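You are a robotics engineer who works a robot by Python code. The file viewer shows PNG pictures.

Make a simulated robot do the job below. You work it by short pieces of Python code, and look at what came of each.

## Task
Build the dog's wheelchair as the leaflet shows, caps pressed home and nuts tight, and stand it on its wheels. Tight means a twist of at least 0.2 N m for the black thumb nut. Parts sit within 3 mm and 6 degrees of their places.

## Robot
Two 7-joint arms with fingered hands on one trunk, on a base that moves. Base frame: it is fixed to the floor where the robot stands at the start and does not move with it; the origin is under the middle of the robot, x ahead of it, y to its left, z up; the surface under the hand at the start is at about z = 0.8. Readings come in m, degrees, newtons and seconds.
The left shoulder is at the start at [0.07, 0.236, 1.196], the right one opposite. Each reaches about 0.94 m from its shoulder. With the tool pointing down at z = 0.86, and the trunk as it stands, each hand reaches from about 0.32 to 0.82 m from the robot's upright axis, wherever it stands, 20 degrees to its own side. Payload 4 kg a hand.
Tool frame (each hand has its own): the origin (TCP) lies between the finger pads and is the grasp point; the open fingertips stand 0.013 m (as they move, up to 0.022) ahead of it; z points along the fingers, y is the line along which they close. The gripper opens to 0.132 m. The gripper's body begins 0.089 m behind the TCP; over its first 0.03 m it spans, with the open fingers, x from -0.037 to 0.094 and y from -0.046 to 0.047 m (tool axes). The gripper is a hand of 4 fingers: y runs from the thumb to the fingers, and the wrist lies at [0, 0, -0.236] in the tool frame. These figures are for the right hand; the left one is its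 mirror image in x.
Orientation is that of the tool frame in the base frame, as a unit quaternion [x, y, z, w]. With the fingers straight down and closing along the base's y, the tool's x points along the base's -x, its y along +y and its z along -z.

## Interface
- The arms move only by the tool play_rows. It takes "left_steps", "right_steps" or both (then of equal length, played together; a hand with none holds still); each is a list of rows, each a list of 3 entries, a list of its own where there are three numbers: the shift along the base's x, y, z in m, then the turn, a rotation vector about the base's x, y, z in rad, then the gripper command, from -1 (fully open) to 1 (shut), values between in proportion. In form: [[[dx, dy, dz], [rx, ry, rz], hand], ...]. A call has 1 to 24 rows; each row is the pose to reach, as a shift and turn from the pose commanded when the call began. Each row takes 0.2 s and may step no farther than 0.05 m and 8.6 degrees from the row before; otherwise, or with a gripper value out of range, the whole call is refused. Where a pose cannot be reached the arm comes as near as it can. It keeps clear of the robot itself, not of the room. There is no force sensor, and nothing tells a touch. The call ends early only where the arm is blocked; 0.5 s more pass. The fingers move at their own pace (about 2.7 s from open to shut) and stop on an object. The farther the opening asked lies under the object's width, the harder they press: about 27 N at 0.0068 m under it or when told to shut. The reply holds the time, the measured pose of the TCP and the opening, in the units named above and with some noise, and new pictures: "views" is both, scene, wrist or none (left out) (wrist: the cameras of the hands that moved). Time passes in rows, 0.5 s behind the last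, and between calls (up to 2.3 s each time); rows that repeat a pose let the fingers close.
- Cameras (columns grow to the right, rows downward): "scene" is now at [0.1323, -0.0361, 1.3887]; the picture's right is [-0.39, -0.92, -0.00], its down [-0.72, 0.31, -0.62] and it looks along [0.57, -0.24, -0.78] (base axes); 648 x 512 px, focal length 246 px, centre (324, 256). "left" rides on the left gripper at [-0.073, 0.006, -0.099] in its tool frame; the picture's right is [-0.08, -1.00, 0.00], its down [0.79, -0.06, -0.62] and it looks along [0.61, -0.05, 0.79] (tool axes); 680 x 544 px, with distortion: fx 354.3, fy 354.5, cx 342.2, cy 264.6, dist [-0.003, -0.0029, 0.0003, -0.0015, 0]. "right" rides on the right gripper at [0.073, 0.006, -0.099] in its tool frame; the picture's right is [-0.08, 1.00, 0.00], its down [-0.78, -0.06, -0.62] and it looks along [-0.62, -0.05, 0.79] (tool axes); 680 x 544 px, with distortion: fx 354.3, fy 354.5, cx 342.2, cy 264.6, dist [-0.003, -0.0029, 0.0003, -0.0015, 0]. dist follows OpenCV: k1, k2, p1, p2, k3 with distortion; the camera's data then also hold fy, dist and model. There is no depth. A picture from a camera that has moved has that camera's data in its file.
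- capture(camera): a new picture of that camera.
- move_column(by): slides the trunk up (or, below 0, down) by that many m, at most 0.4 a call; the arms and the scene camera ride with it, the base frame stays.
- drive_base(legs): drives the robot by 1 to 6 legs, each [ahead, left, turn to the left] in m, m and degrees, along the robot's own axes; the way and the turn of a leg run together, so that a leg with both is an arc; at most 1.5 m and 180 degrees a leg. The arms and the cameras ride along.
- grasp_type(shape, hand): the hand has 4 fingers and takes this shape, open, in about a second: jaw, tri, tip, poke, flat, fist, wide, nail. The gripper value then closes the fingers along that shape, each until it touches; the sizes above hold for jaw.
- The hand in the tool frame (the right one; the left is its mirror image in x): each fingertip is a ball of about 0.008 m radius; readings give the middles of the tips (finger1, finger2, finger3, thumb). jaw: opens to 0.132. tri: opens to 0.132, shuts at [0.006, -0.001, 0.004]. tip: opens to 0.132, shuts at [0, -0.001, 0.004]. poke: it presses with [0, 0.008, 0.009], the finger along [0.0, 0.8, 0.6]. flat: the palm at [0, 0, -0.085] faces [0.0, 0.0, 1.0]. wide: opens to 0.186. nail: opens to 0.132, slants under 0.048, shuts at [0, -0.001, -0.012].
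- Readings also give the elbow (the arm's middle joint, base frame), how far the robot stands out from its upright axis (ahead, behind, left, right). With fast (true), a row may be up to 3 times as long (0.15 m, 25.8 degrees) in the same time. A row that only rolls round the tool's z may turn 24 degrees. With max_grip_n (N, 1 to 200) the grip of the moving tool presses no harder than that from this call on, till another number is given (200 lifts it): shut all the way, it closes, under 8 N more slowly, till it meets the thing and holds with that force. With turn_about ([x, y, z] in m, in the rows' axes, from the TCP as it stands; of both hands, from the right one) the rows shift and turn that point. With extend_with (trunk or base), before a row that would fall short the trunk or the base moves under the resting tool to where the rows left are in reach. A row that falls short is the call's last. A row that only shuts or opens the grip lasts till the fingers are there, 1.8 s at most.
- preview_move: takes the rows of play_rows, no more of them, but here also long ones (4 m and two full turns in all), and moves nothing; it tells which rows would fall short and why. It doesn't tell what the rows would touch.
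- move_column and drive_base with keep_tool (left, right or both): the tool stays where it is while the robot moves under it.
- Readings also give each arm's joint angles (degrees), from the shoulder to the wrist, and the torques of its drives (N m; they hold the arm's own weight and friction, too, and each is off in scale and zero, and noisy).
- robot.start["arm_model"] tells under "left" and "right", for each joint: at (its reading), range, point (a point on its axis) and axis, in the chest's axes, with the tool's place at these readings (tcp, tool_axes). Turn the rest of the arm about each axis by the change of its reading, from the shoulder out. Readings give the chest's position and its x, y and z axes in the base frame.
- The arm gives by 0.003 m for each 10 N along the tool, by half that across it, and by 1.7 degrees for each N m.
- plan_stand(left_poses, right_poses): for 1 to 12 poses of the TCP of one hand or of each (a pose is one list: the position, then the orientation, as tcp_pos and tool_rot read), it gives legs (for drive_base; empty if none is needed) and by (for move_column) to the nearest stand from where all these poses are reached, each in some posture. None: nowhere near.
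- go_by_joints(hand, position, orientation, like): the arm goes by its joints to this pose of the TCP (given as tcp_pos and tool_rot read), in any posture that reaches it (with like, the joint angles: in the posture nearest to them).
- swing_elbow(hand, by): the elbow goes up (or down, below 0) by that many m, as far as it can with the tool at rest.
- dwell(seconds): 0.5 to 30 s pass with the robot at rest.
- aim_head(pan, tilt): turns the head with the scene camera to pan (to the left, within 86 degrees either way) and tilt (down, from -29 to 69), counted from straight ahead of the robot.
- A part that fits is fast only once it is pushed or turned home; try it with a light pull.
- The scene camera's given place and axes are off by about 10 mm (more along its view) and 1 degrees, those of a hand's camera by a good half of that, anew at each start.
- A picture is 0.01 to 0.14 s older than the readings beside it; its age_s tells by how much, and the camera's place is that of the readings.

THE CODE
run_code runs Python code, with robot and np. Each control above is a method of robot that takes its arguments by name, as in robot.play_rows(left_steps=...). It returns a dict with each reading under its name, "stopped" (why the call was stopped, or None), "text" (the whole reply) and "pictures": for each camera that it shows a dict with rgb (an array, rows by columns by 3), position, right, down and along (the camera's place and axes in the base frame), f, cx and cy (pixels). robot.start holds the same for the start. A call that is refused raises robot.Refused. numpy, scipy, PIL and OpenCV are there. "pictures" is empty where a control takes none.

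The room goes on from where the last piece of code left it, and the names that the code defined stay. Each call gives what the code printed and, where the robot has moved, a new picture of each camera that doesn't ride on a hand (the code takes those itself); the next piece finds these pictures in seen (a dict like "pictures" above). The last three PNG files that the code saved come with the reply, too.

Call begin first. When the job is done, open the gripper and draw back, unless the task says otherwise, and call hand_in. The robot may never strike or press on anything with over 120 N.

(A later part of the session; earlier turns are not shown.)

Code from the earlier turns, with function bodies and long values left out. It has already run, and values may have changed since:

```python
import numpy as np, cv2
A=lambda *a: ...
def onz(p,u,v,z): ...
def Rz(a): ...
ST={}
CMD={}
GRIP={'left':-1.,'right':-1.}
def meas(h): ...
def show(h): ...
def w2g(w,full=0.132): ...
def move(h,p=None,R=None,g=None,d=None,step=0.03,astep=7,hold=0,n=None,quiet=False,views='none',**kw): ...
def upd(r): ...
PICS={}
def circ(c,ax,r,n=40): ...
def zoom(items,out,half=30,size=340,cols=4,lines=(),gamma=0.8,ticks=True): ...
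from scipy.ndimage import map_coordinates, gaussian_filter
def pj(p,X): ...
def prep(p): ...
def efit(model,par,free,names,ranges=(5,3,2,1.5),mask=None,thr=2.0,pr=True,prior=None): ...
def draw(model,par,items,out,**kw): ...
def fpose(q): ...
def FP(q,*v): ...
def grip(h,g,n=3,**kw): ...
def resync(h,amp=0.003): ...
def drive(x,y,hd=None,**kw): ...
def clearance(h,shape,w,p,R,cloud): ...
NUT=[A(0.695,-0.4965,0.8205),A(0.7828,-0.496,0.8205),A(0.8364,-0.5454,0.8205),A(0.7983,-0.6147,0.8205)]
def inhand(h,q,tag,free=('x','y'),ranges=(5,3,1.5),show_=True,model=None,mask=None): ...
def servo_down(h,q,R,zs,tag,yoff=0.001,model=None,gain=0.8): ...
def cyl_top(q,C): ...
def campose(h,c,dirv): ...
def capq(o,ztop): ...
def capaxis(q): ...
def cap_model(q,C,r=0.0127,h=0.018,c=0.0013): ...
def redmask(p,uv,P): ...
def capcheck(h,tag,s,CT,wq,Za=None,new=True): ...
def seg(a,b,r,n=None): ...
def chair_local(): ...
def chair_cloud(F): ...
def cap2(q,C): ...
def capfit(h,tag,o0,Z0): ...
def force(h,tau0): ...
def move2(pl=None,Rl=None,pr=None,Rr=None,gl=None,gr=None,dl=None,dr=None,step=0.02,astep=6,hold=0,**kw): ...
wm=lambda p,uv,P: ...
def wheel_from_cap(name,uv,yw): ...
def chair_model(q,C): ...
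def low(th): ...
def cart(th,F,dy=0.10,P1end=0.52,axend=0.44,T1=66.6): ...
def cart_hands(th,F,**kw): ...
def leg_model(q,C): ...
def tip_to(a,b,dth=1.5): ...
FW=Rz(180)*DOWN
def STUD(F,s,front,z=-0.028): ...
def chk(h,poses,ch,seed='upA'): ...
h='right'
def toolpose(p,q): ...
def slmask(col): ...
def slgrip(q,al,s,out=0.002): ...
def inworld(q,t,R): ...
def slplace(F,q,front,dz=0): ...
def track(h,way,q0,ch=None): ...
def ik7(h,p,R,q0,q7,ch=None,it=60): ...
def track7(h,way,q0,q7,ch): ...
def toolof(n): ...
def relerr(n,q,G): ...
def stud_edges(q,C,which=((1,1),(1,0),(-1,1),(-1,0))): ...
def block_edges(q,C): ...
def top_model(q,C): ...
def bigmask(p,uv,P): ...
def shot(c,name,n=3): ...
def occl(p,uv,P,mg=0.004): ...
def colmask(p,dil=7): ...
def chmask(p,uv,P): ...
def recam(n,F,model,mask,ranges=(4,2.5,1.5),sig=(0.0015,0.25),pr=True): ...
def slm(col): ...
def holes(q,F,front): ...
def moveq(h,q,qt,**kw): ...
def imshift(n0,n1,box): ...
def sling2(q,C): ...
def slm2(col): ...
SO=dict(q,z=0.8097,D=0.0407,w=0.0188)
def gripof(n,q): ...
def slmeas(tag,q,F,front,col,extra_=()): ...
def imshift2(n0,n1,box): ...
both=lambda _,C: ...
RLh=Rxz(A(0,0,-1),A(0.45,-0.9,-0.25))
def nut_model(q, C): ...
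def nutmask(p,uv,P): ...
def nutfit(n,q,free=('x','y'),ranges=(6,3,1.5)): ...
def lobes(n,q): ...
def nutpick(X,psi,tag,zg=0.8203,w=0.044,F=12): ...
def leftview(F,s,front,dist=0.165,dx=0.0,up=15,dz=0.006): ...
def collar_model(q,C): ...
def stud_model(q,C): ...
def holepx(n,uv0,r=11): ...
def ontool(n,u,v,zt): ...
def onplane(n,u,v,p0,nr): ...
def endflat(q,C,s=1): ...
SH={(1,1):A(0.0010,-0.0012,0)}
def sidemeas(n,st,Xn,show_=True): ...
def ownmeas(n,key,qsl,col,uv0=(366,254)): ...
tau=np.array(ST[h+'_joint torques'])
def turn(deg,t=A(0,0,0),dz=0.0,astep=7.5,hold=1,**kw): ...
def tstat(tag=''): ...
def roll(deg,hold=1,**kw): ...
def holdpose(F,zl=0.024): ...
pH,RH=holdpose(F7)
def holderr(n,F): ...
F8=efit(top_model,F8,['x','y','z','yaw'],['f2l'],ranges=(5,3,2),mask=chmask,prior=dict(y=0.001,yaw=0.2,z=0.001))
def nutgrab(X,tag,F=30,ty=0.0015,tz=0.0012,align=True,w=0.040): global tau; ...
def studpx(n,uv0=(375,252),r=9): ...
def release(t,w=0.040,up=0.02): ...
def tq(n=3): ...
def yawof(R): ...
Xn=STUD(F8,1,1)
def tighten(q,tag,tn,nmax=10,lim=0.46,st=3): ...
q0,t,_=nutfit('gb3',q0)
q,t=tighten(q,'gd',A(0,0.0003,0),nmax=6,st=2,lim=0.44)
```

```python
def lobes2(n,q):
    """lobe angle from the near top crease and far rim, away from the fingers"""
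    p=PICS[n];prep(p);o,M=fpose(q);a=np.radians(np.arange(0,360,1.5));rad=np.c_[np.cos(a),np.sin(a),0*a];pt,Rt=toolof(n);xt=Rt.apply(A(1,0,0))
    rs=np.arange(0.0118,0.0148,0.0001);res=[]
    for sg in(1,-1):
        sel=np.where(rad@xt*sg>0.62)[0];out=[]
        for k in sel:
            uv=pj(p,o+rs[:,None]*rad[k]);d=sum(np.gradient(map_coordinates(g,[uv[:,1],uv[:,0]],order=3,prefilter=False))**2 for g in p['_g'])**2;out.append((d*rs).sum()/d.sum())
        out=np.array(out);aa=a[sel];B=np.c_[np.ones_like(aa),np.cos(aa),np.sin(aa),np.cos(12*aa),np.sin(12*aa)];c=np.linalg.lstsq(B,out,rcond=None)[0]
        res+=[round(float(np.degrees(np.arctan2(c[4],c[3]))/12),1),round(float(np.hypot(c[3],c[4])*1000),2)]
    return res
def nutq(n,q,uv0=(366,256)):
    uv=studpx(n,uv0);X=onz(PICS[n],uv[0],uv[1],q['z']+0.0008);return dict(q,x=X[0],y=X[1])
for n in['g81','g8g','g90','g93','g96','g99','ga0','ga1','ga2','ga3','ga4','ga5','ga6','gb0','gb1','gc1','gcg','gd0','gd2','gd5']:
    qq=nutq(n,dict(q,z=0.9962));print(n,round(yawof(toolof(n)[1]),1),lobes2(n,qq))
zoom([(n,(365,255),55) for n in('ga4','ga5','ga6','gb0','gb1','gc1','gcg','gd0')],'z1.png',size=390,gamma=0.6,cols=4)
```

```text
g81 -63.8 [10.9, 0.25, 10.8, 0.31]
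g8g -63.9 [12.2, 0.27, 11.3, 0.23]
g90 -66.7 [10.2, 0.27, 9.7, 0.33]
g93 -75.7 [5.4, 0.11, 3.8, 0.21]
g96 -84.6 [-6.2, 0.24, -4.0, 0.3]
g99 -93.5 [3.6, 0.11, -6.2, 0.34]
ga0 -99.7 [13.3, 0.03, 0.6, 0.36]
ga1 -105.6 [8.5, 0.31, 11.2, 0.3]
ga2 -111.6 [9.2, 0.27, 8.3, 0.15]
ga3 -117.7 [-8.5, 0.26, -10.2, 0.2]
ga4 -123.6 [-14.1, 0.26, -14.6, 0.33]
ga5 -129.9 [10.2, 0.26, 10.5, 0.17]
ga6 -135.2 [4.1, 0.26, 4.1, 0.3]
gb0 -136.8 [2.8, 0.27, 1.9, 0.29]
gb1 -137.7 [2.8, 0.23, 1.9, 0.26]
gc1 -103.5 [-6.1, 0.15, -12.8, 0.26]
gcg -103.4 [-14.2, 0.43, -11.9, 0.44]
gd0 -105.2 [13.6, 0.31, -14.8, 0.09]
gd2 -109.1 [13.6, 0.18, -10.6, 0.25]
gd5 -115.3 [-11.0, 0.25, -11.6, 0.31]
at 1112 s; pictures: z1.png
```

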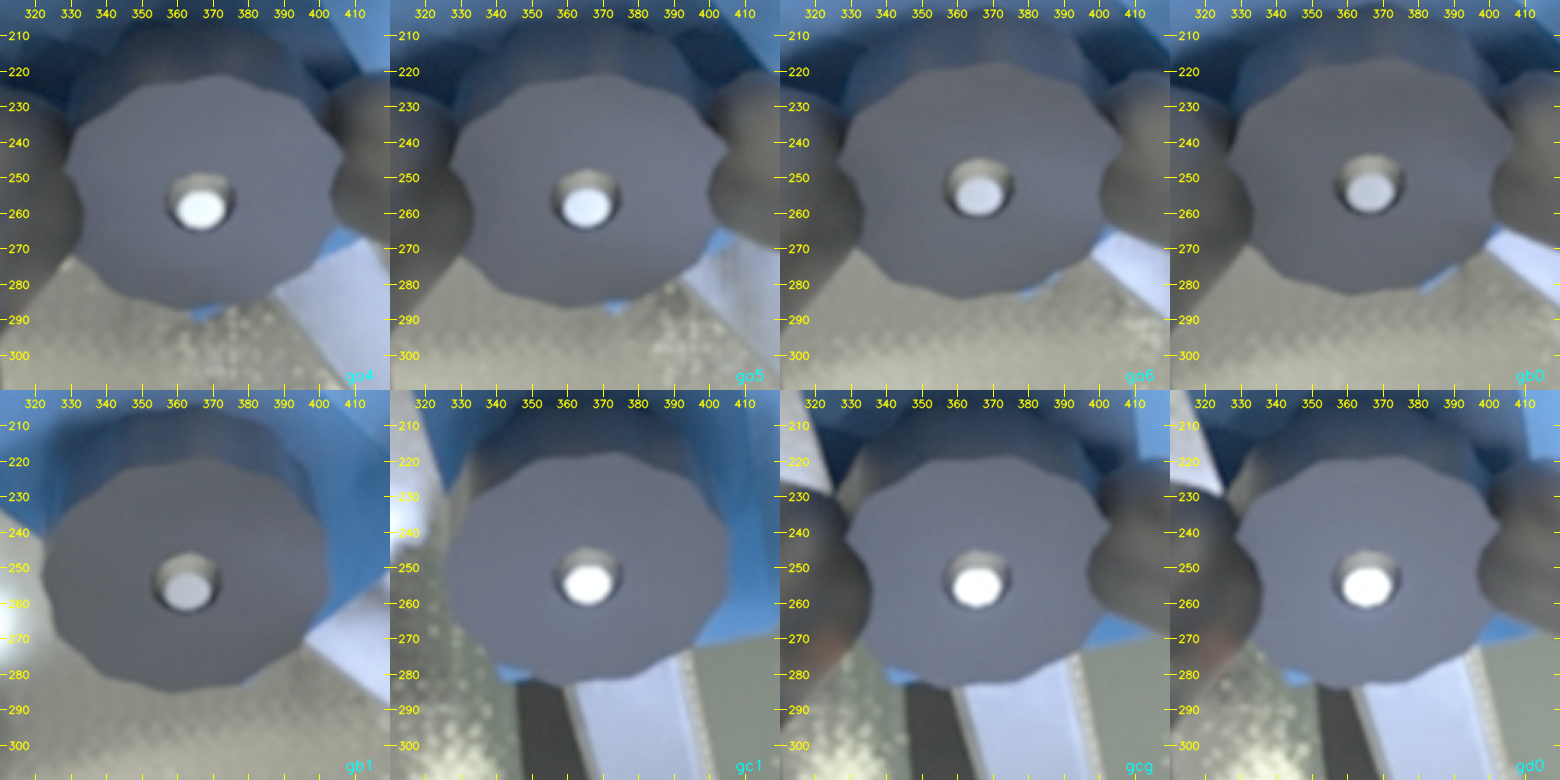

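```python
grip(h,w2g(0.042),n=6);move(h,d=A(0,0,0.025),step=0.008,hold=1,quiet=True);shot('left','ge',4);shot(h,'ger',3)
def prof(n,u0,u1,v0,v1):
    g=np.asarray(PICS[n]['rgb'],float).mean(2)[v0:v1,u0:u1].mean(1);d=np.gradient(g)**2;return v0+(d*np.arange(len(d))).sum()/d.sum()
for n in('f3l','g3l','g7l','ge'):
    print(n,'top rim',round(prof(n,605,640,103,124),2),'sling edge',round(prof(n,600,640,180,196),2),'rail bottom',round(prof(n,420,480,212,230),2))
zoom([(n,(605,135),50) for n in('f3l','g3l','g7l','ge')],'z1.png',size=390,gamma=0.6)
```

```text
grip right 0.0426 [[0.023, 0.1019, -0.0126], [-0.0002, 0.0284, 0.006], [-0.0224, 0.1023, -0.012], [-0.0005, -0.0309, 0.0035]] [0.636, 0.1287, 0.9991]
f3l top rim 107.32 sling edge 183.46 rail bottom 223.37
g3l top rim 109.9 sling edge 183.17 rail bottom 223.38
g7l top rim 111.36 sling edge 182.14 rail bottom 226.4
ge top rim 110.81 sling edge 182.04 rail bottom 225.92
at 1117 s; pictures: scene, z1.png
```

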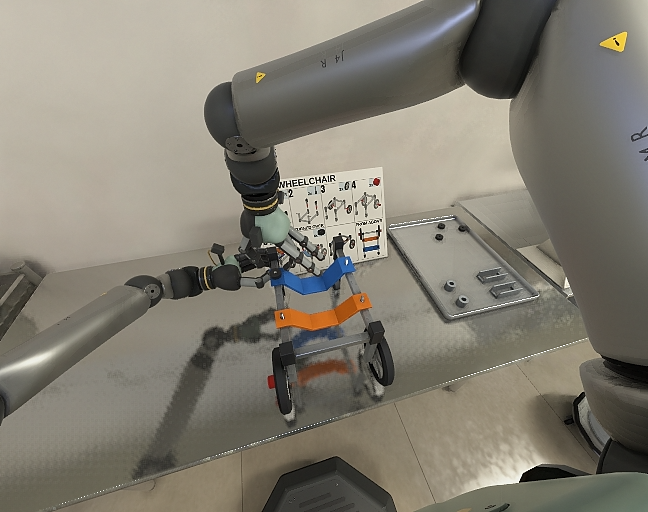

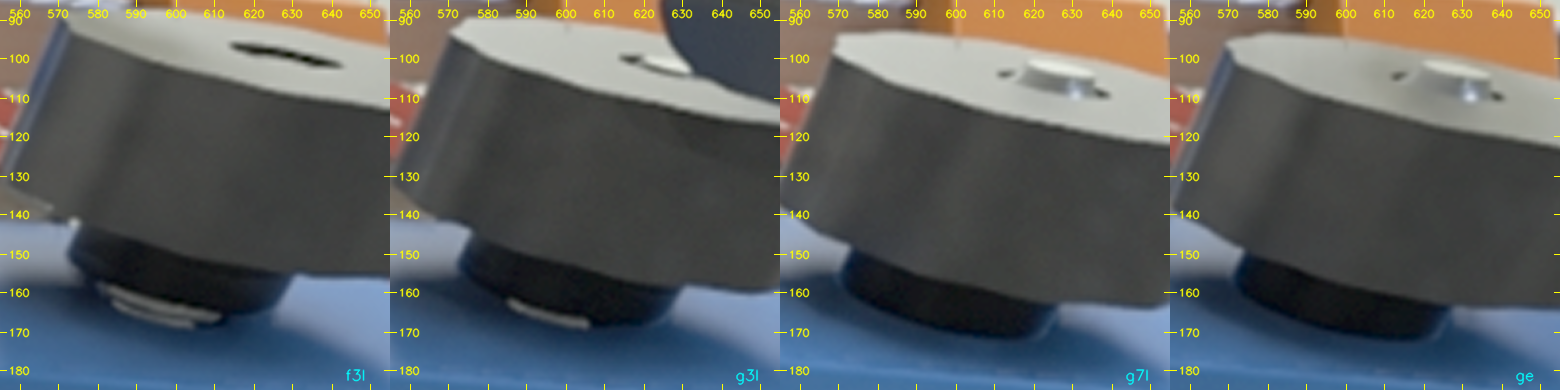

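```python
def toyaw(yw):
    """roll the short way to the given direction of the tool's y"""
    a=(yawof(CMD[h][1])-yw+180)%360-180;roll(a)
def stroke(Xn,tag,y0,y1,tz=0.0012,lim=0.42,st=8,F=200):
    toyaw(y0)
    q,t=nutgrab(Xn,tag,F=F,ty=0.0,tz=tz,w=0.042,align=False);tn=A(t[0],0.0003,0);out=[];i=0;span=(y0-y1)%360;done=0
    while done<span-0.1:
        s=min(span-done,st if not out or out[-1][1]<0.24 else 2.5);turn(s,tn,0,astep=4);done+=s;T_=ST['right_joint torques'][6];out.append((round(done),T_))
        if T_>0.22: shot(h,tag+'t%d'%i,2);qq=nutq(tag+'t%d'%i,q);print('   at',round(done),'yaw %.1f'%yawof(meas(h)[1]),T_,lobes2(tag+'t%d'%i,qq),np.round(force(h,tau),1));i+=1
        if T_>lim: break
    print(out);shot(h,tag+'e',2)
    return out[-1][1]>lim,q
def letgo(up=0.02):
    grip(h,w2g(0.042),n=6);move(h,d=A(0,0,up),step=0.008,quiet=True)
for k in range(3):
    ok,q=stroke(Xn,'h%d'%k,-52,-126)
    if ok: break
    letgo()
shot('left','h_l',3)
zoom([('h%de'%k,(365,255),70),('h_l',(605,135),50)],'z1.png',size=500,gamma=0.6)
```

```text
0 nut in tool [ 0.7 -1.1 21.1] [0. 0. 0.]
1 nut in tool [-0.3 -0.2  4.9] [-1.1  0.3  1.7]
2 nut in tool [ 0.3 -0.6  1.1] [-1.1  0.4  1.5]
grip right 0.0215 [[0.0234, 0.0799, 0.0037], [0.0004, 0.0172, 0.005], [-0.0233, 0.083, 0.0004], [0.0, -0.0192, 0.0028]] [0.6347, 0.1294, 0.998]
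grip p [0.6347 0.1294 0.998 ] j7 -132.8 tq 0.06 lag -0.2 F [ 0.9 -0.1  1.5] tips [[0.4, 17.2, 5.0], [0.0, -19.2, 2.8]]
[(8, 0.1), (16, 0.08), (24, 0.09), (32, 0.15), (40, 0.15), (48, 0.16), (56, 0.14), (64, 0.17), (72, 0.09), (74, 0.1)]
grip right 0.0423 [[0.0227, 0.103, -0.0118], [-0.0001, 0.0292, 0.0049], [-0.0228, 0.1012, -0.0105], [0.0001, -0.0306, 0.0043]] [0.6345, 0.1285, 0.999]
0 nut in tool [-2.3 -0.8 20. ] [0. 0. 0.]
1 nut in tool [ 2.1 -0.   9. ] [ 0.2  0.4 -0.7]
2 nut in tool [0.3 0.3 0.2] [-0.2  0.3  0.2]
grip right 0.0214 [[0.0229, 0.0832, 0.0023], [0.0006, 0.0175, 0.0049], [-0.0227, 0.0813, 0.0026], [-0.0001, -0.0187, 0.0028]] [0.6352, 0.1283, 0.9954]
grip p [0.6352 0.1283 0.9954] j7 -133.3 tq 0.15 lag 0.0 F [-0.3 -1.3  2. ] tips [[0.6, 17.5, 4.9], [-0.1, -18.7, 2.8]]
[(8, 0.21), (16, 0.18), (24, 0.18), (32, 0.19), (40, 0.16), (48, 0.16), (56, 0.16), (64, 0.15), (72, 0.19), (74, 0.22)]
grip right 0.043 [[0.0232, 0.1018, -0.0123], [0.0003, 0.0277, 0.0046], [-0.0227, 0.1029, -0.0132], [0.0003, -0.0313, 0.0023]] [0.6341, 0.1277, 0.9967]
0 nut in tool [-0.3 -0.6 21.3] [0. 0. 0.]
1 nut in tool [-0.3 -0.5  7.2] [-0.5  0.1  0.6]
2 nut in tool [-0.1  1.3  1.2] [-0.3 -0.1  0.4]
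3 nut in tool [0.  0.  0.3] [-0.4 -0.2  1.2]
grip right 0.0238 [[0.023, 0.0876, -0.0009], [0.0001, 0.0182, 0.0039], [-0.0227, 0.0872, -0.0013], [0.0003, -0.0205, 0.0012]] [0.635, 0.1275, 0.996]
grip p [0.635  0.1275 0.996 ] j7 -133.1 tq 0.02 lag -0.3 F [0.3 1.4 1.2] tips [[0.1, 18.2, 3.9], [0.3, -20.5, 1.2]]
   at 48 yaw -99.8 0.25 [1.3, 0.29, -11.0, 0.1] [-1.6  1.   1.1]
   at 50 yaw -102.3 0.24 [1.7, 0.28, -1.3, 0.15] [-1.3  0.9  1.1]
   at 53 yaw -104.8 0.24 [-1.0, 0.29, 11.8, 0.27] [-1.8 -0.   0.5]
   at 56 yaw -107.1 0.24 [-2.6, 0.15, -13.8, 0.22] [-1.6  0.4  0.7]
   at 58 yaw -109.7 0.23 [-11.0, 0.35, 14.9, 0.21] [-2.7 -1.1  1.5]
   at 66 yaw -117.8 0.24 [2.4, 0.26, 4.7, 0.15] [-2.5 -1.5  1.4]
   at 68 yaw -120.3 0.25 [-0.2, 0.26, -11.6, 0.06] [-2.7 -1.7  3.5]
   at 71 yaw -122.6 0.26 [-2.2, 0.27, -4.3, 0.27] [-2.5 -1.9  2.6]
[(8, 0.17), (16, 0.19), (24, 0.18), (32, 0.12), (40, 0.22), (48, 0.25), (50, 0.24), (53, 0.24), (56, 0.24), (58, 0.23), (66, 0.24), (68, 0.25), (71, 0.26), (74, 0.21), (74, 0.21)]
grip right 0.0419 [[0.0233, 0.1029, -0.0119], [0.0003, 0.0282, 0.0049], [-0.023, 0.1022, -0.0122], [0.0007, -0.0308, 0.0042]] [0.634, 0.1271, 0.9962]
at 1174 s; pictures: scene, z1.png
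```

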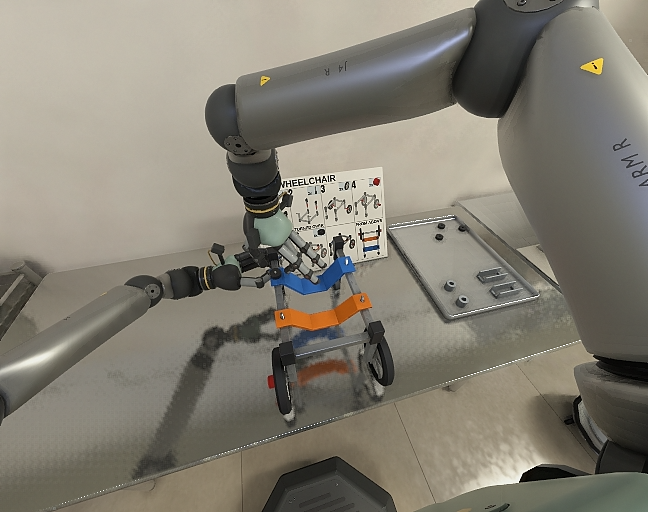

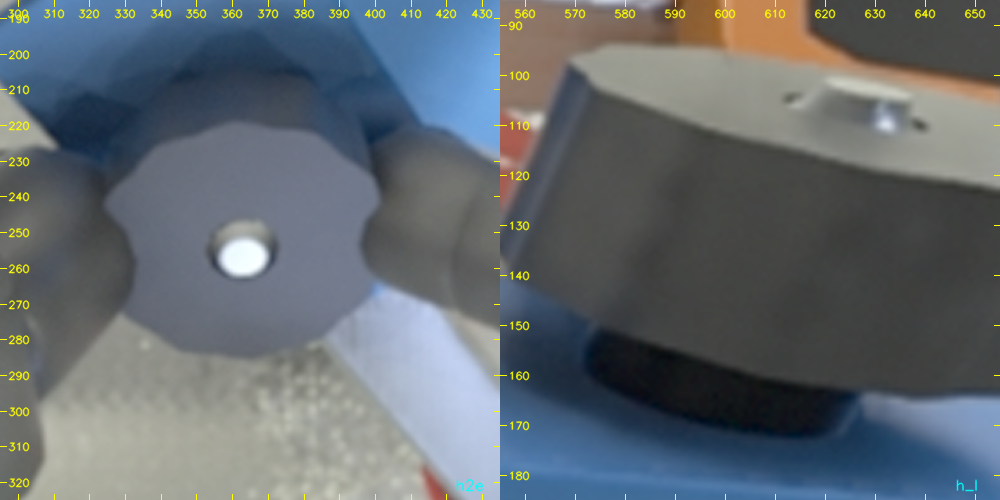

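```python
toyaw(-52);v=[]
for i in range(9): turn(8,A(0,0,0),0,astep=4);v.append(ST['right_joint torques'][6])
print('air',v,np.mean(v));T0=np.mean(v)
def stroke(Xn,tag,y0,y1,tz=0.0008,lim=0.28,st=8,F=200):
    toyaw(y0)
    q,t=nutgrab(Xn,tag,F=F,ty=0.0,tz=tz,w=0.042,align=False);tn=A(t[0],0.0003,0);out=[];span=(y0-y1)%360;done=0;ok=False
    while done<span-0.1:
        s=min(span-done,st);turn(s,tn,0,astep=4);done+=s;out.append(ST['right_joint torques'][6]-T0)
        if len(out)>=3 and np.mean(out[-3:])>lim or out[-1]>lim+0.15: ok=True;break
    shot(h,tag+'e',2);print('net',np.round(out,2),'mean %.3f'%np.mean(out),'turned',round(done),'F',np.round(force(h,tau),1),'slip px',np.round(np.array(studpx(tag+'e',(366,256)))-studpx(tag+'g',(366,256)),1))
    return ok,q
Xn[2]=0.996
for k in range(3,6):
    ok,q=stroke(Xn,'h%d'%k,-52,-126)
    letgo()
    if ok: break
shot('left','h_l2',3)
zoom([('h%dg'%k,(365,255),70),('h%de'%k,(365,255),70),('h_l2',(605,135),50)],'z1.png',size=500,gamma=0.6)
```

```text
air [0.14, 0.12, 0.11, 0.03, 0.05, 0.06, 0.13, 0.03, 0.09] 0.08444444444444445
0 nut in tool [ 0.7 -0.6 20.6] [0. 0. 0.]
1 nut in tool [-0.6 -0.6  7.6] [-0.4  0.1  0.3]
2 nut in tool [-0.1  0.6  1.4] [-0.4 -0.1  0.4]
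grip right 0.0204 [[0.0223, 0.0831, 0.0016], [0.0001, 0.0184, 0.0048], [-0.0233, 0.0869, 0.0], [0.0007, -0.0176, 0.003]] [0.6343, 0.1286, 0.9973]
grip p [0.6343 0.1286 0.9973] j7 -133.6 tq 0.21 lag 0.2 F [ 0.2 -0.2  0.9] tips [[0.1, 18.4, 4.8], [0.7, -17.6, 3.0]]
net [0.2  0.18 0.21 0.2  0.22 0.2  0.26 0.27 0.26 0.24] mean 0.220 turned 74 F [-4.9 -0.9 -1.1] slip px [-1.   0.5]
grip right 0.042 [[0.0227, 0.103, -0.0125], [-0.0001, 0.0289, 0.0042], [-0.0228, 0.1029, -0.012], [-0.0002, -0.0308, 0.0035]] [0.6335, 0.1286, 0.9965]
0 nut in tool [ 0.5  0.6 21.2] [0. 0. 0.]
1 nut in tool [ 0.6 -0.4  6.7] [-0.4  0.   1. ]
2 nut in tool [ 0.3 -0.4  0.5] [-0.8  0.   1.4]
grip right 0.023 [[0.0229, 0.0855, -0.0001], [0.0009, 0.0169, 0.0041], [-0.0226, 0.0872, 0.0002], [-0.0001, -0.02, 0.0031]] [0.6332, 0.1289, 0.9953]
grip p [0.6332 0.1289 0.9953] j7 -133.8 tq -0.02 lag -0.1 F [2.  0.2 1.1] tips [[0.9, 16.9, 4.1], [-0.1, -20.0, 3.1]]
net [0.09 0.26 0.24 0.28 0.29 0.25 0.31 0.35] mean 0.254 turned 64 F [-0.4  0.8  4.7] slip px [16.5  0. ]
grip right 0.0432 [[0.0226, 0.1017, -0.0125], [-0.0001, 0.0291, 0.0051], [-0.0227, 0.1029, -0.012], [0.0002, -0.03, 0.0026]] [0.634, 0.1282, 0.9956]
at 1217 s; pictures: scene, z1.png
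```

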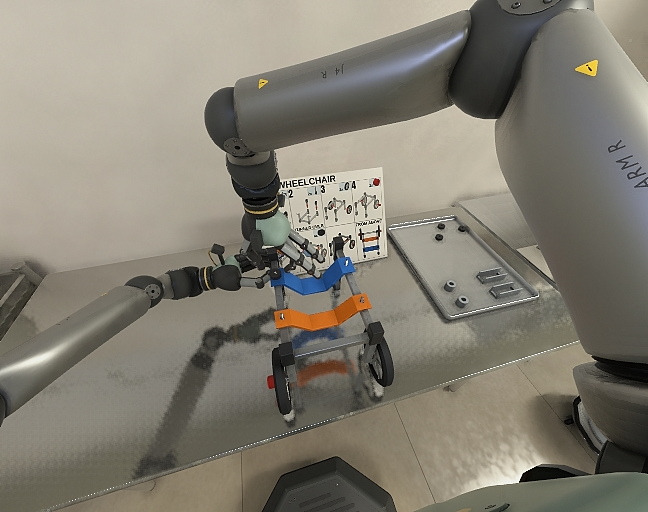

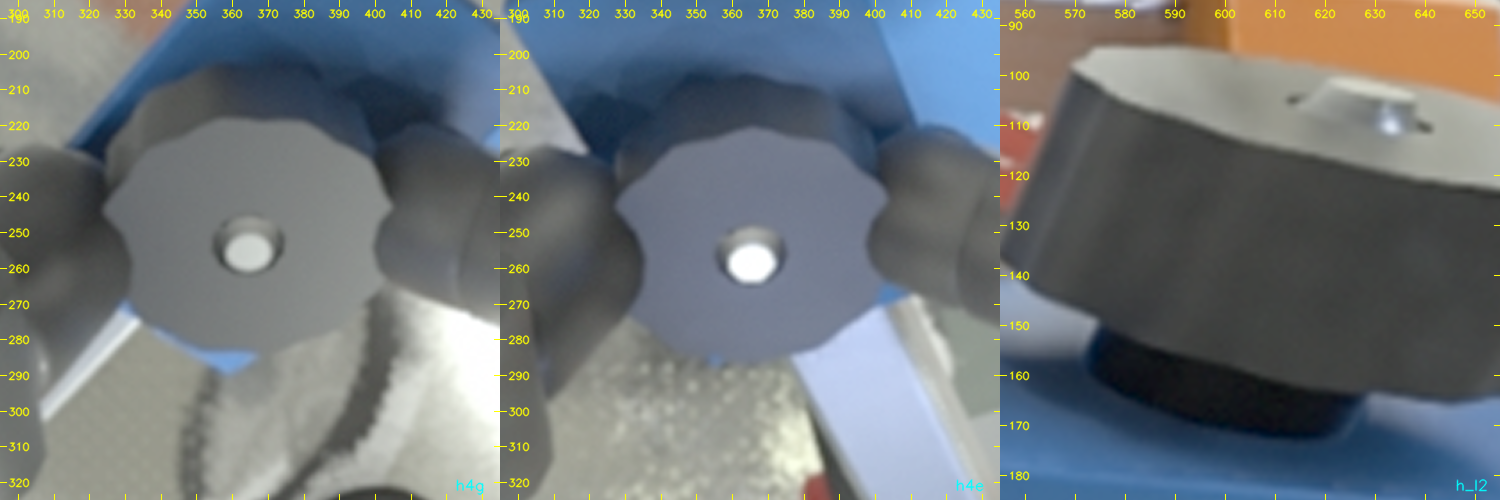

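```python
move(h,d=A(0,0,0.08),step=0.02,quiet=True)
grip('left',w2g(0.052),n=6)
move('left',d=-RH.apply(A(0,0,0.07)),step=0.012,quiet=True,hold=1);shot('left','i0l')
F9=efit(top_model,F8,['x','y','z','yaw'],['i0l'],ranges=(5,3,2),mask=chmask,prior=dict(y=0.001,yaw=0.2,z=0.001))
PARKL=(A(0.66,0.43,1.15),Rz(-18)*RLh)
def park():
    move('left',d=A(0,0.06,0.05),step=0.03,quiet=True);move('left',p=PARKL[0],R=PARKL[1],g=w2g(0.03),step=0.04,quiet=True)
    toyaw(-135) if False else None
    move(h,p=A(CMD[h][0][0],CMD[h][0][1],1.10),step=0.03,quiet=True)
    move(h,p=A(0.61,-0.17,1.10),step=0.04,quiet=True)
def totray():
    b=A(*ST['chest position']);drive(b[0]-0.004,b[1],15);drive(0.092,-0.285)
def tochair():
    drive(0.085,0.19);b=A(*ST['chest position']);drive(b[0]-0.004,b[1],-3.5)
park();show('left');show('right');totray();show('right')
```

```text
grip left 0.0511 [[-0.0227, 0.0345, 0.0054], [0.0, 0.0337, 0.0058], [0.0229, 0.0342, 0.0049], [0.0001, -0.0356, 0.0039]] [0.704, 0.1248, 0.9439]
n 129 mad px 0.57 {'x': 0.4425, 'y': 0.0562, 'z': 0.9688, 'yaw': -4.2834}
left p [0.6609 0.4289 1.154 ] err mm [ 0.9 -1.1  4. ] rot err [-0.4 -0.  -0.1] w 0.0289 q [69.2, 78.8, -61.0, 94.4, -41.8, 58.6, 149.2] stop None
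right p [ 0.6073 -0.1721  1.1014] err mm [-2.7 -2.1  1.4] rot err [-0.1  0.1  0.1] w 0.0432 q [141.4, 39.2, -136.7, 97.5, -76.1, 35.9, -110.7] stop None
[] None [0.0917, 0.1692, 15.3] [0.0944, 0.1782, 1.2327]
[] None [0.0901, -0.2922, 15.2] [0.0966, -0.2933, 1.233]
right p [ 0.6908 -0.46    1.1022] err mm [0. 0. 0.] rot err [0. 0. 0.] w 0.0432 q [141.5, 39.2, -136.7, 97.5, -76.2, 35.9, -110.7] stop None
at 1233 s; pictures: scene
```

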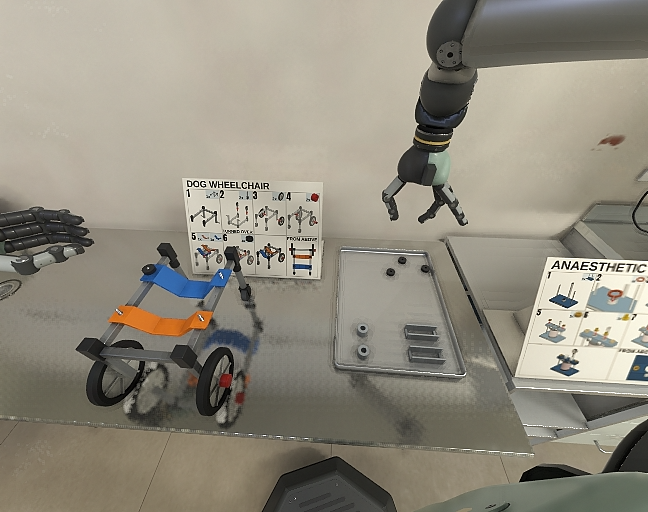

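```python
def Ryaw(yw): return Rz(yw+90)*FW
def pick(X,yw,tag,align=True,w=0.042):
    move(h,p=A(X[0],X[1],0.93),R=Ryaw(yw),step=0.03,astep=8,quiet=True);resync(h)
    move(h,p=A(X[0],X[1],0.86),step=0.02,quiet=True)
    q,t=nutgrab(A(X[0],X[1],0.8203),tag,F=12,ty=-0.0005,tz=0.0005,w=w,align=align)
    move(h,d=A(0,0,0.02),step=0.005,hold=2,quiet=True);shot(h,tag+'u');print(ST[h+'_gripper_width'],ST[h+'_fingertips'])
    zoom([(tag+'1',(360,250),110),(tag+'g',(360,250),110),(tag+'u',(360,250),110)],'z1.png',size=500,gamma=0.6)
pick(NUT[1],-180,'j1')
```

```text
resync right [ 1.4  0.4 -0.2]
lobes 3.4 turn 11.6
0 nut in tool [-0.4 -0.4 20.8] [0. 0. 0.]
1 nut in tool [-1.2 -0.2  6.1] [0.4 0.1 0.2]
2 nut in tool [ 0.9 -1.2  1. ] [ 0.1 -0.1  0.4]
3 nut in tool [-0.4 -1.   0.3] [ 0.2 -0.   0. ]
grip right 0.0217 [[0.023, 0.0821, 0.0012], [-0.0005, 0.0185, 0.0055], [-0.0231, 0.0808, 0.0018], [-0.0009, -0.0207, 0.0038]] [0.7825, -0.4962, 0.8212]
grip p [ 0.7825 -0.4962  0.8212] j7 -31.9 tq 0.1 lag 0.1 F [ 0.2  0.2 -0.2] tips [[-0.5, 18.5, 5.5], [-0.9, -20.7, 3.8]]
0.0218 [[0.0236, 0.0816, 0.0023], [-0.0005, 0.0185, 0.0055], [-0.0233, 0.0807, 0.0032], [-0.0009, -0.0207, 0.0038]]
at 1249 s; pictures: scene, z1.png
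```

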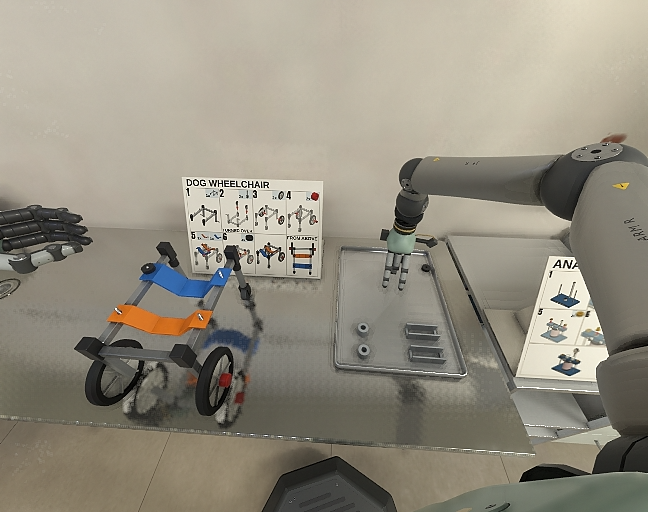

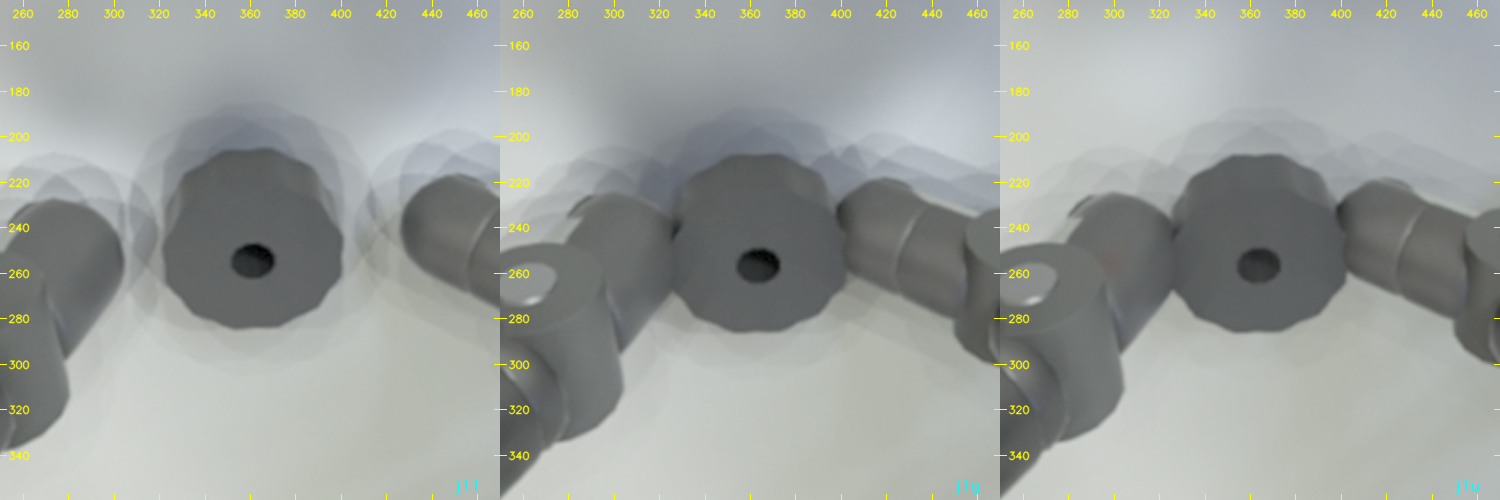

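```python
def carry():
    move(h,p=A(0.72,-0.47,1.0),step=0.03,quiet=True);move(h,p=A(0.69,-0.46,1.10),R=Ryaw(-135+18),step=0.03,astep=8,quiet=True);tochair()
def leftto(pL,RL):
    move('left',p=pL+A(0,0.10,0.12),R=RL,g=w2g(0.03),step=0.03,astep=6,quiet=True)
    move('left',p=pL+A(0,0.05,0.0),step=0.02,quiet=True);resync('left')
    move('left',p=pL,step=0.015,hold=2)
def hover(st,tag,yw):
    move(h,p=st+A(0,0,0.09),R=Ryaw(yw),step=0.03,astep=7,quiet=True);resync(h)
    move(h,p=st+A(0.0,0.0,0.045),step=0.015,hold=2);shot(h,tag+'r');shot('left',tag+'l')
    zoom([(tag+'r',(355,210),110),(tag+'l',st+A(0,0,0.015),70)],'z1.png',size=650,gamma=0.7,lines=[circ(st,(0,0,1),0.002,16)])
carry()
pL,RL=leftview(F9,1,0,dist=0.185);print(clearance('left','jaw',0.03,pL,RL,chair_cloud(F9))[0])
leftto(pL,RL)
st=STUD(F9,1,0);st[2]=0.9979;hover(st,'k0',F9['yaw']-90)
```

```text
[] None [0.0832, 0.1971, 14.8] [0.0865, 0.201, 1.232]
[] None [0.084, 0.1992, -3.2] [0.0867, 0.1985, 1.2332]
0.04358123526541046
resync left [0.2 0.7 0.4]
left p [0.5229 0.2054 0.9578] err mm [-0.  -0.7 -0.1] rot err [ 0.  -0.  -0.1] w 0.0289 q [35.6, 53.2, -74.8, 100.8, 2.7, 54.0, 140.7] stop None
resync right [ 0.4  1.9 -1.7]
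right p [0.5228 0.1359 1.0419] err mm [-0.9  0.5 -1. ] rot err [0.  0.1 0.1] w 0.0218 q [129.5, 16.2, -114.0, 113.9, -63.4, 29.8, -82.4] stop None
at 1275 s; pictures: scene, z1.png
```

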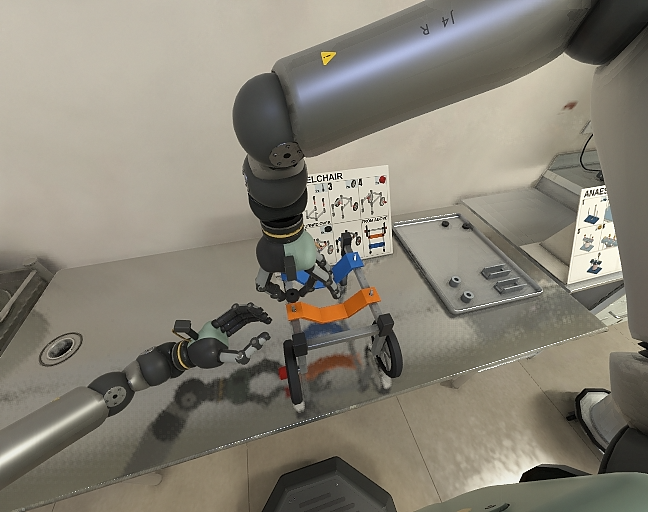

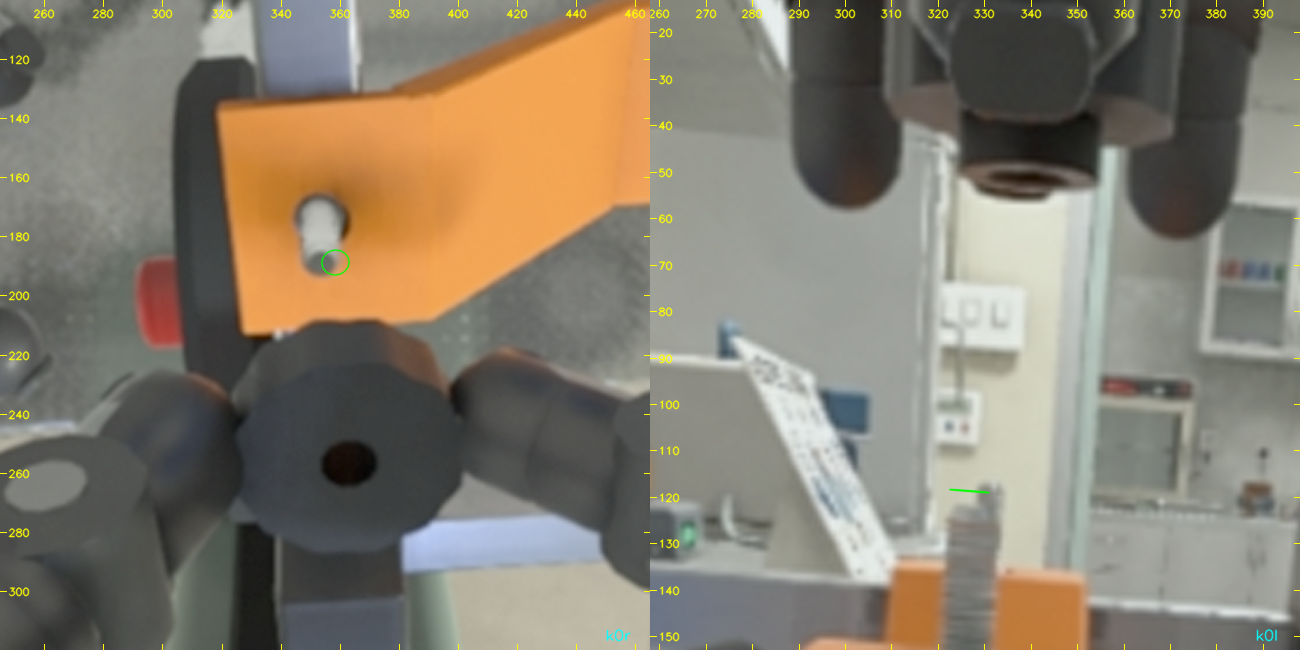

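```python
def setstud(n,uv,key,qsl,col,z=0.9979):
    s=key[0];m=lambda q,C:endflat(q,C,s)
    q=efit(m,qsl,['x','y'],[n],ranges=(8,4,2,1.5),mask=slm2(col),pr=False);hc=FP(q,s*0.085,0,q['D']);X=onz(PICS[n],*uv,z)
    SH[key]=(X-hc)*A(1,1,0);print('stud',X,'stud-hole',np.round(SH[key]*1000,1));return X,q
def both(tag,key,qsl,col,st,dzn=-0.001):
    Xn,e,m1=ownmeas(tag+'r',key,qsl,col,uv0=(363,256));off,lat,gap,m2=sidemeas(tag+'l',st,A(Xn[0],Xn[1],Xn[2]+dzn))
    draw(m1,None,[(tag+'r',(355,210),130)],'z1.png',size=500);draw(m2,None,[(tag+'l',st+A(0,0,max(gap,0)/2),45+int(max(gap,0)*800))],'z2.png',size=600,gamma=0.6)
    ey=e[1];ex=(off-lat[1]*ey)/lat[0];print('-> ex %.2f ey %.2f gap %.1f'%(ex*1000,ey*1000,gap*1000));return A(ex,ey,gap)
qo=dict(slplace(F9,SO,0));qo['z']+=0.9820-(qo['z']+qo['D'])
st,qo=setstud('k0r',(353.3,188.5),(1,0),qo,'o')
e=both('k0',(1,0),qo,'o',st)
```

```text
stud [0.5241 0.1375 0.9979] stud-hole [2.4 0.9 0. ]
k0r hole px [363.  256.9] in tool [-1.  -0.4  0. ] nut-stud [-3.1 -1.5]
k0l dir [ 1.   -0.05  0.  ] off mm -3.51 gap 26.9  (stud -0.9 nut -1.4 -1.8)
-> ex -3.59 ey -1.51 gap 26.9
at 1275 s; pictures: z1.png, z2.png
```

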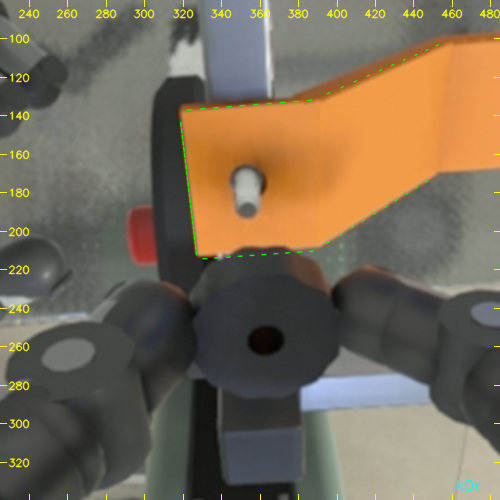

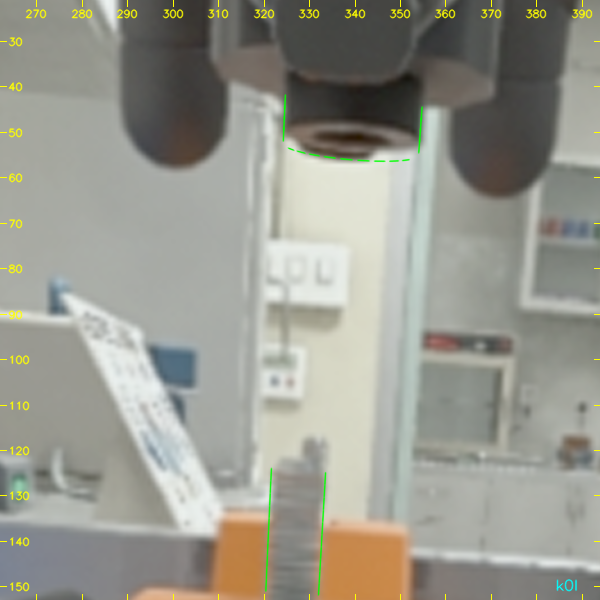

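```python
def approach(tag,key,qsl,col,st,e,tol=0.0007):
    move(h,d=A(-e[0],-e[1],0.008-e[2]),step=0.006,hold=2,quiet=True)
    for i in range(4):
        shot(h,tag+'r');shot('left',tag+'l');e=both(tag,key,qsl,col,st,dzn=-0.0015)
        if i>0 and np.hypot(e[0],e[1])<tol: break
        if np.hypot(e[0],e[1])>0.004: print('too far');break
        move(h,d=A(-e[0]*0.8,-e[1]*0.8,0.003-e[2]),step=0.003,hold=2,quiet=True)
    return e
e=approach('k1',(1,0),qo,'o',st,e)
```

```text
k1r hole px [363.  256.9] in tool [-1.  -0.5  0. ] nut-stud [ 0.3 -0.5]
k1l dir [ 1.   -0.05  0.  ] off mm -0.16 gap 11.2  (stud -0.9 nut -2.5 0.6)
-> ex -0.19 ey -0.47 gap 11.2
k1r hole px [363.  256.9] in tool [-1.  -0.4  0. ] nut-stud [ 0.6 -0.9]
k1l dir [ 1.   -0.06  0.  ] off mm 0.19 gap 2.0  (stud -0.8 nut -2.4 1.2)
-> ex 0.15 ey -0.87 gap 2.0
k1r hole px [363.  256.9] in tool [-1.  -0.5  0. ] nut-stud [ 0.4 -0.7]
k1l dir [ 1.   -0.06  0.  ] off mm -0.12 gap 2.4  (stud -0.8 nut -2.5 1.2)
-> ex -0.16 ey -0.71 gap 2.4
k1r hole px [363.  256.8] in tool [-1.  -0.4  0. ] nut-stud [ 0.5 -0.2]
k1l dir [ 1.   -0.05  0.  ] off mm -0.12 gap 3.5  (stud -0.9 nut -2.8 1.0)
-> ex -0.13 ey -0.17 gap 3.5
at 1280 s; pictures: scene, z1.png, z2.png
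```

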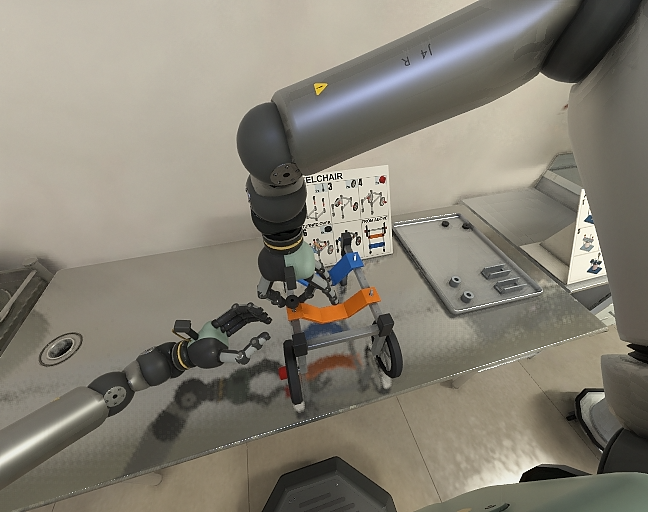

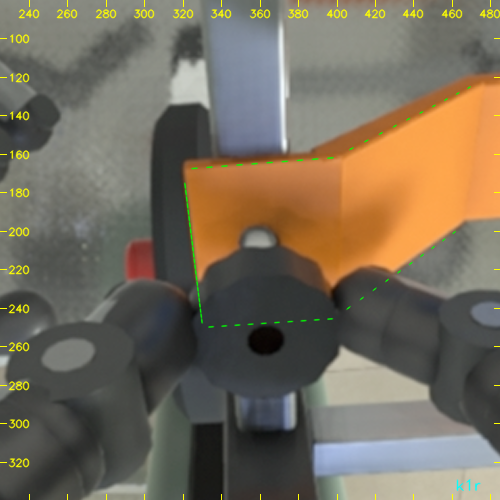

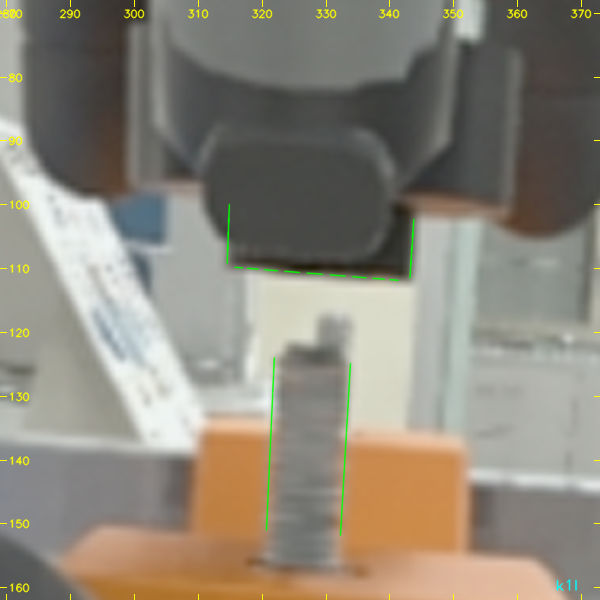

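```python
def insert(tag,st,zmin=0.9935):
    global tau
    tau=np.array(ST[h+'_joint torques']);its=[];i=0
    while CMD[h][0][2]>zmin:
        z=CMD[h][0][2];move(h,d=A(0,0,-0.002 if z>1.002 else -0.001),step=0.001,hold=1,quiet=True);f=force(h,tau)
        shot('left',tag+'l%d'%i,1);shot(h,tag+'r%d'%i,1);hp=holepx(tag+'r%d'%i,(363,256))
        print(i,round(CMD[h][0][2],4),meas(h)[0],np.round(f,1),np.round(hp,1));its.append((tag+'l%d'%i,st-A(0,0,0.005),45));i+=1
        if f[2]<-3 or (meas(h)[0][2]>1.005 and np.hypot(hp[0]-363,hp[1]-257)>5): break
    zoom([its[min(2,len(its)-1)],its[len(its)//2],its[-1],(tag+'r%d'%(i-1),(365,250),70)],'z1.png',size=390,gamma=0.6)
insert('k2',st)
```

```text
0 1.0154 [0.5259 0.1356 1.0159] [ 0.3 -0.4  1. ] [363.  256.8]
1 1.0134 [0.5269 0.1355 1.0133] [-0.3 -0.2  0.3] [363.  256.8]
2 1.0114 [0.5257 0.1364 1.0106] [-0.2 -0.4  0.9] [363.  256.9]
3 1.0094 [0.5256 0.1368 1.0101] [-0.2 -0.5  1.3] [363.  256.8]
4 1.0074 [0.5263 0.1376 1.0075] [-0.3 -0.3  1.2] [363.  256.9]
5 1.0054 [0.5261 0.1378 1.0074] [-0.3  0.1  0.4] [363.3 257.2]
6 1.0034 [0.526  0.1371 1.0036] [-0.2  0.4  0.4] [363.5 257.4]
7 1.0014 [0.5265 0.1364 1.0025] [-0.5 -0.2  0.9] [363.2 257.3]
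8 1.0004 [0.5269 0.1374 1.0019] [-0.3 -0.3  1.2] [363.2 257.8]
9 0.9994 [0.5267 0.1376 1.0013] [ 0.  -0.3  1.4] [363.7 259.1]
10 0.9984 [0.5271 0.1365 0.9987] [-0.  -0.1  2.2] [363.3 260.2]
11 0.9974 [0.5269 0.1365 0.9984] [-0.5  0.3  1. ] [363.3 260.3]
12 0.9964 [0.5261 0.1361 0.9975] [-0.4  0.6 -1.1] [362.8 261.7]
13 0.9954 [0.5262 0.1364 0.9973] [-0.8  0.3 -1.7] [363.7 262.5]
14 0.9944 [0.5277 0.1361 0.9988] [-1.1 -1.  -2.9] [363.4 262.9]
15 0.9934 [0.5278 0.1362 0.9987] [-0.4  0.4 -4.9] [363.9 263.4]
at 1290 s; pictures: scene, z1.png
```

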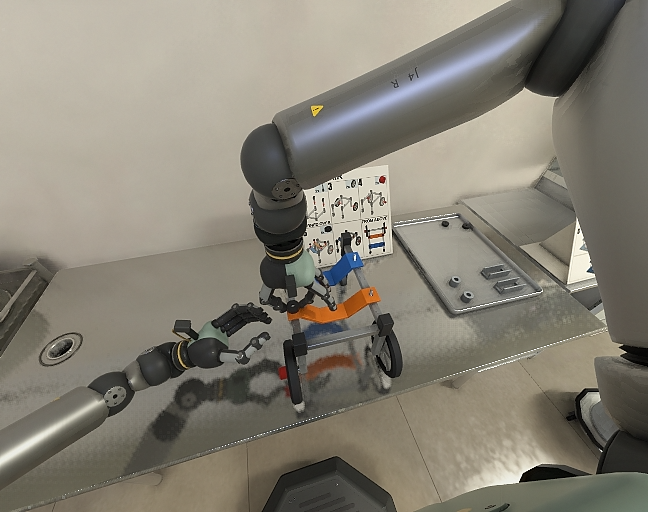

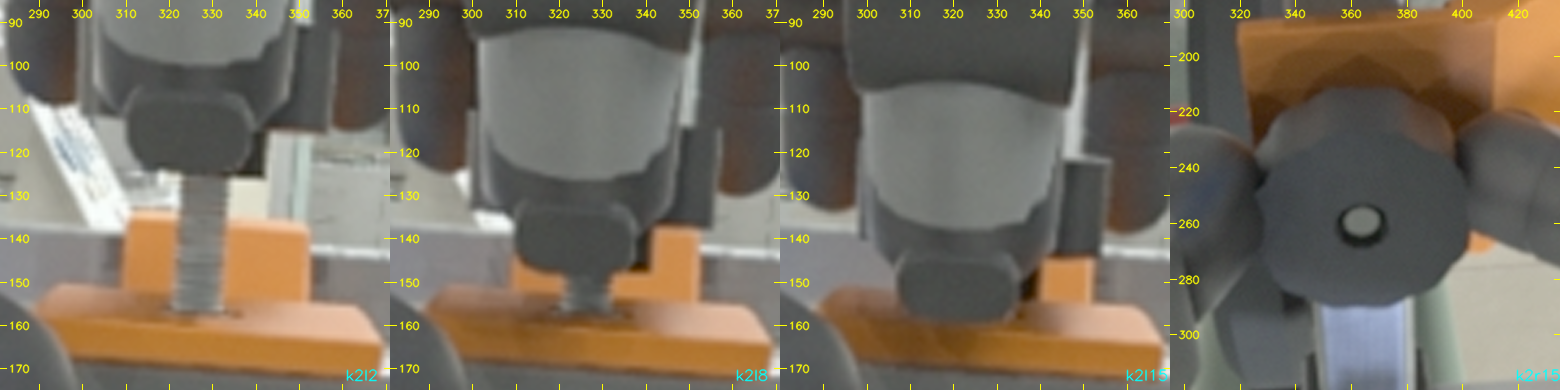

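```python
def start_and_run(st,tag,nstroke=2,y0=-45):
    move(h,d=A(0,0,0.0008),quiet=True);turn(30,A(-0.001,-0.0004,0),0);tstat('started')
    letgo(0.035);shot('left',tag+'a',2)
    upd(robot.grasp_type(shape='jaw',hand='right'));GRIP[h]=-1;grip(h,w2g(0.040),n=9)
    its=[(tag+'a',st-A(0,0,0.006),45)]
    for k in range(nstroke):
        roll(-150-ST['right_joint angles'][6])
        X=A(st[0],st[1],0.9985-0.0009*k)
        q,t=nutgrab(X,tag+'s%d'%k,F=10,ty=0.0005,tz=0.0008,w=0.040);tn=A(t[0],0.002,0)
        move(h,d=CMD[h][1].apply(A(0,-0.0012,0)),quiet=True);v=[]
        for i in range(6):
            turn(48,tn,-0.00013);v.append(round(ST['right_joint torques'][6]-T0,2))
            if v[-1]>0.15: break
        tstat(str(v));shot(h,tag+'e%d'%k,1);release(tn,w=0.038,up=0.025);shot('left',tag+'b%d'%k,2);its.append((tag+'b%d'%k,st-A(0,0,0.006),45))
    zoom(its+[(tag+'e%d'%k,(365,250),90)],'z1.png',size=390,gamma=0.6)
start_and_run(st,'k3')
```

```text
started p [0.5263 0.1361 0.9962] j7 -52.7 tq 0.08 lag 0.1 F [-1.1 -0.1 -4.2] tips [[-0.6, 17.6, 5.6], [0.1, -20.5, 2.7]]
grip right 0.0429 [[0.023, 0.1006, -0.0099], [0.0, 0.0289, 0.0056], [-0.0227, 0.1018, -0.0122], [0.0002, -0.0313, 0.0031]] [0.5254, 0.1361, 0.9955]
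grip right 0.0411 [[0.0227, 0.0266, 0.0053], [0.0005, 0.0271, 0.005], [-0.0234, 0.0279, 0.0052], [0.0011, -0.0308, 0.0033]] [0.5245, 0.1371, 1.0303]
lobes 7.9 turn 9.8
0 nut in tool [-0.3  1.2 20.2] [0. 0. 0.]
1 nut in tool [0.  1.3 6.5] [-0.3  0.1  0.8]
2 nut in tool [-0.6  0.1  1.8] [-0.2  0.3  0. ]
grip right 0.0178 [[0.0225, 0.0049, 0.0057], [0.0002, 0.0223, 0.0053], [-0.0232, 0.0078, 0.0048], [-0.0003, -0.0231, 0.003]] [0.5251, 0.1385, 1.0004]
grip p [0.5251 0.1385 1.0004] j7 -136.8 tq 0.09 lag 0.0 F [-0.3 -0.4  0.7] tips [[0.2, 22.3, 5.3], [-0.3, -23.1, 3.0]]
[np.float64(0.04), np.float64(0.04), np.float64(-0.04), np.float64(-0.03), np.float64(-0.02), np.float64(-0.02)] p [0.5237 0.1363 0.9996] j7 146.9 tq 0.06 lag -0.1 F [-2.1 -1.4  4.7] tips [[0.0, 19.5, 6.2], [0.2, -18.7, 4.2]]
lobes 8.7 turn 7.9
0 nut in tool [-0.5  0.6 22. ] [0. 0. 0.]
1 nut in tool [ 0.2 -0.2  5. ] [-0.5  0.1  0.6]
2 nut in tool [0. 0. 1.] [-0.5 -0.2  1.1]
grip right 0.0161 [[0.0224, 0.0065, 0.0037], [-0.001, 0.0221, 0.0047], [-0.0236, 0.0035, 0.0044], [-0.0001, -0.0209, 0.0024]] [0.5245, 0.136, 0.9982]
grip p [0.5245 0.136  0.9982] j7 -134.0 tq 0.09 lag -0.2 F [ 1.  -0.  -1.2] tips [[-1.0, 22.1, 4.7], [-0.1, -20.9, 2.4]]
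[np.float64(0.04), np.float64(0.04), np.float64(0.01), np.float64(-0.0), np.float64(-0.01), np.float64(0.05)] p [0.5247 0.136  0.9982] j7 146.2 tq 0.13 lag 0.1 F [-1.4  2.2  4.2] tips [[0.0, 21.5, 6.5], [-0.5, -17.6, 2.6]]
at 1348 s; pictures: scene, z1.png
```

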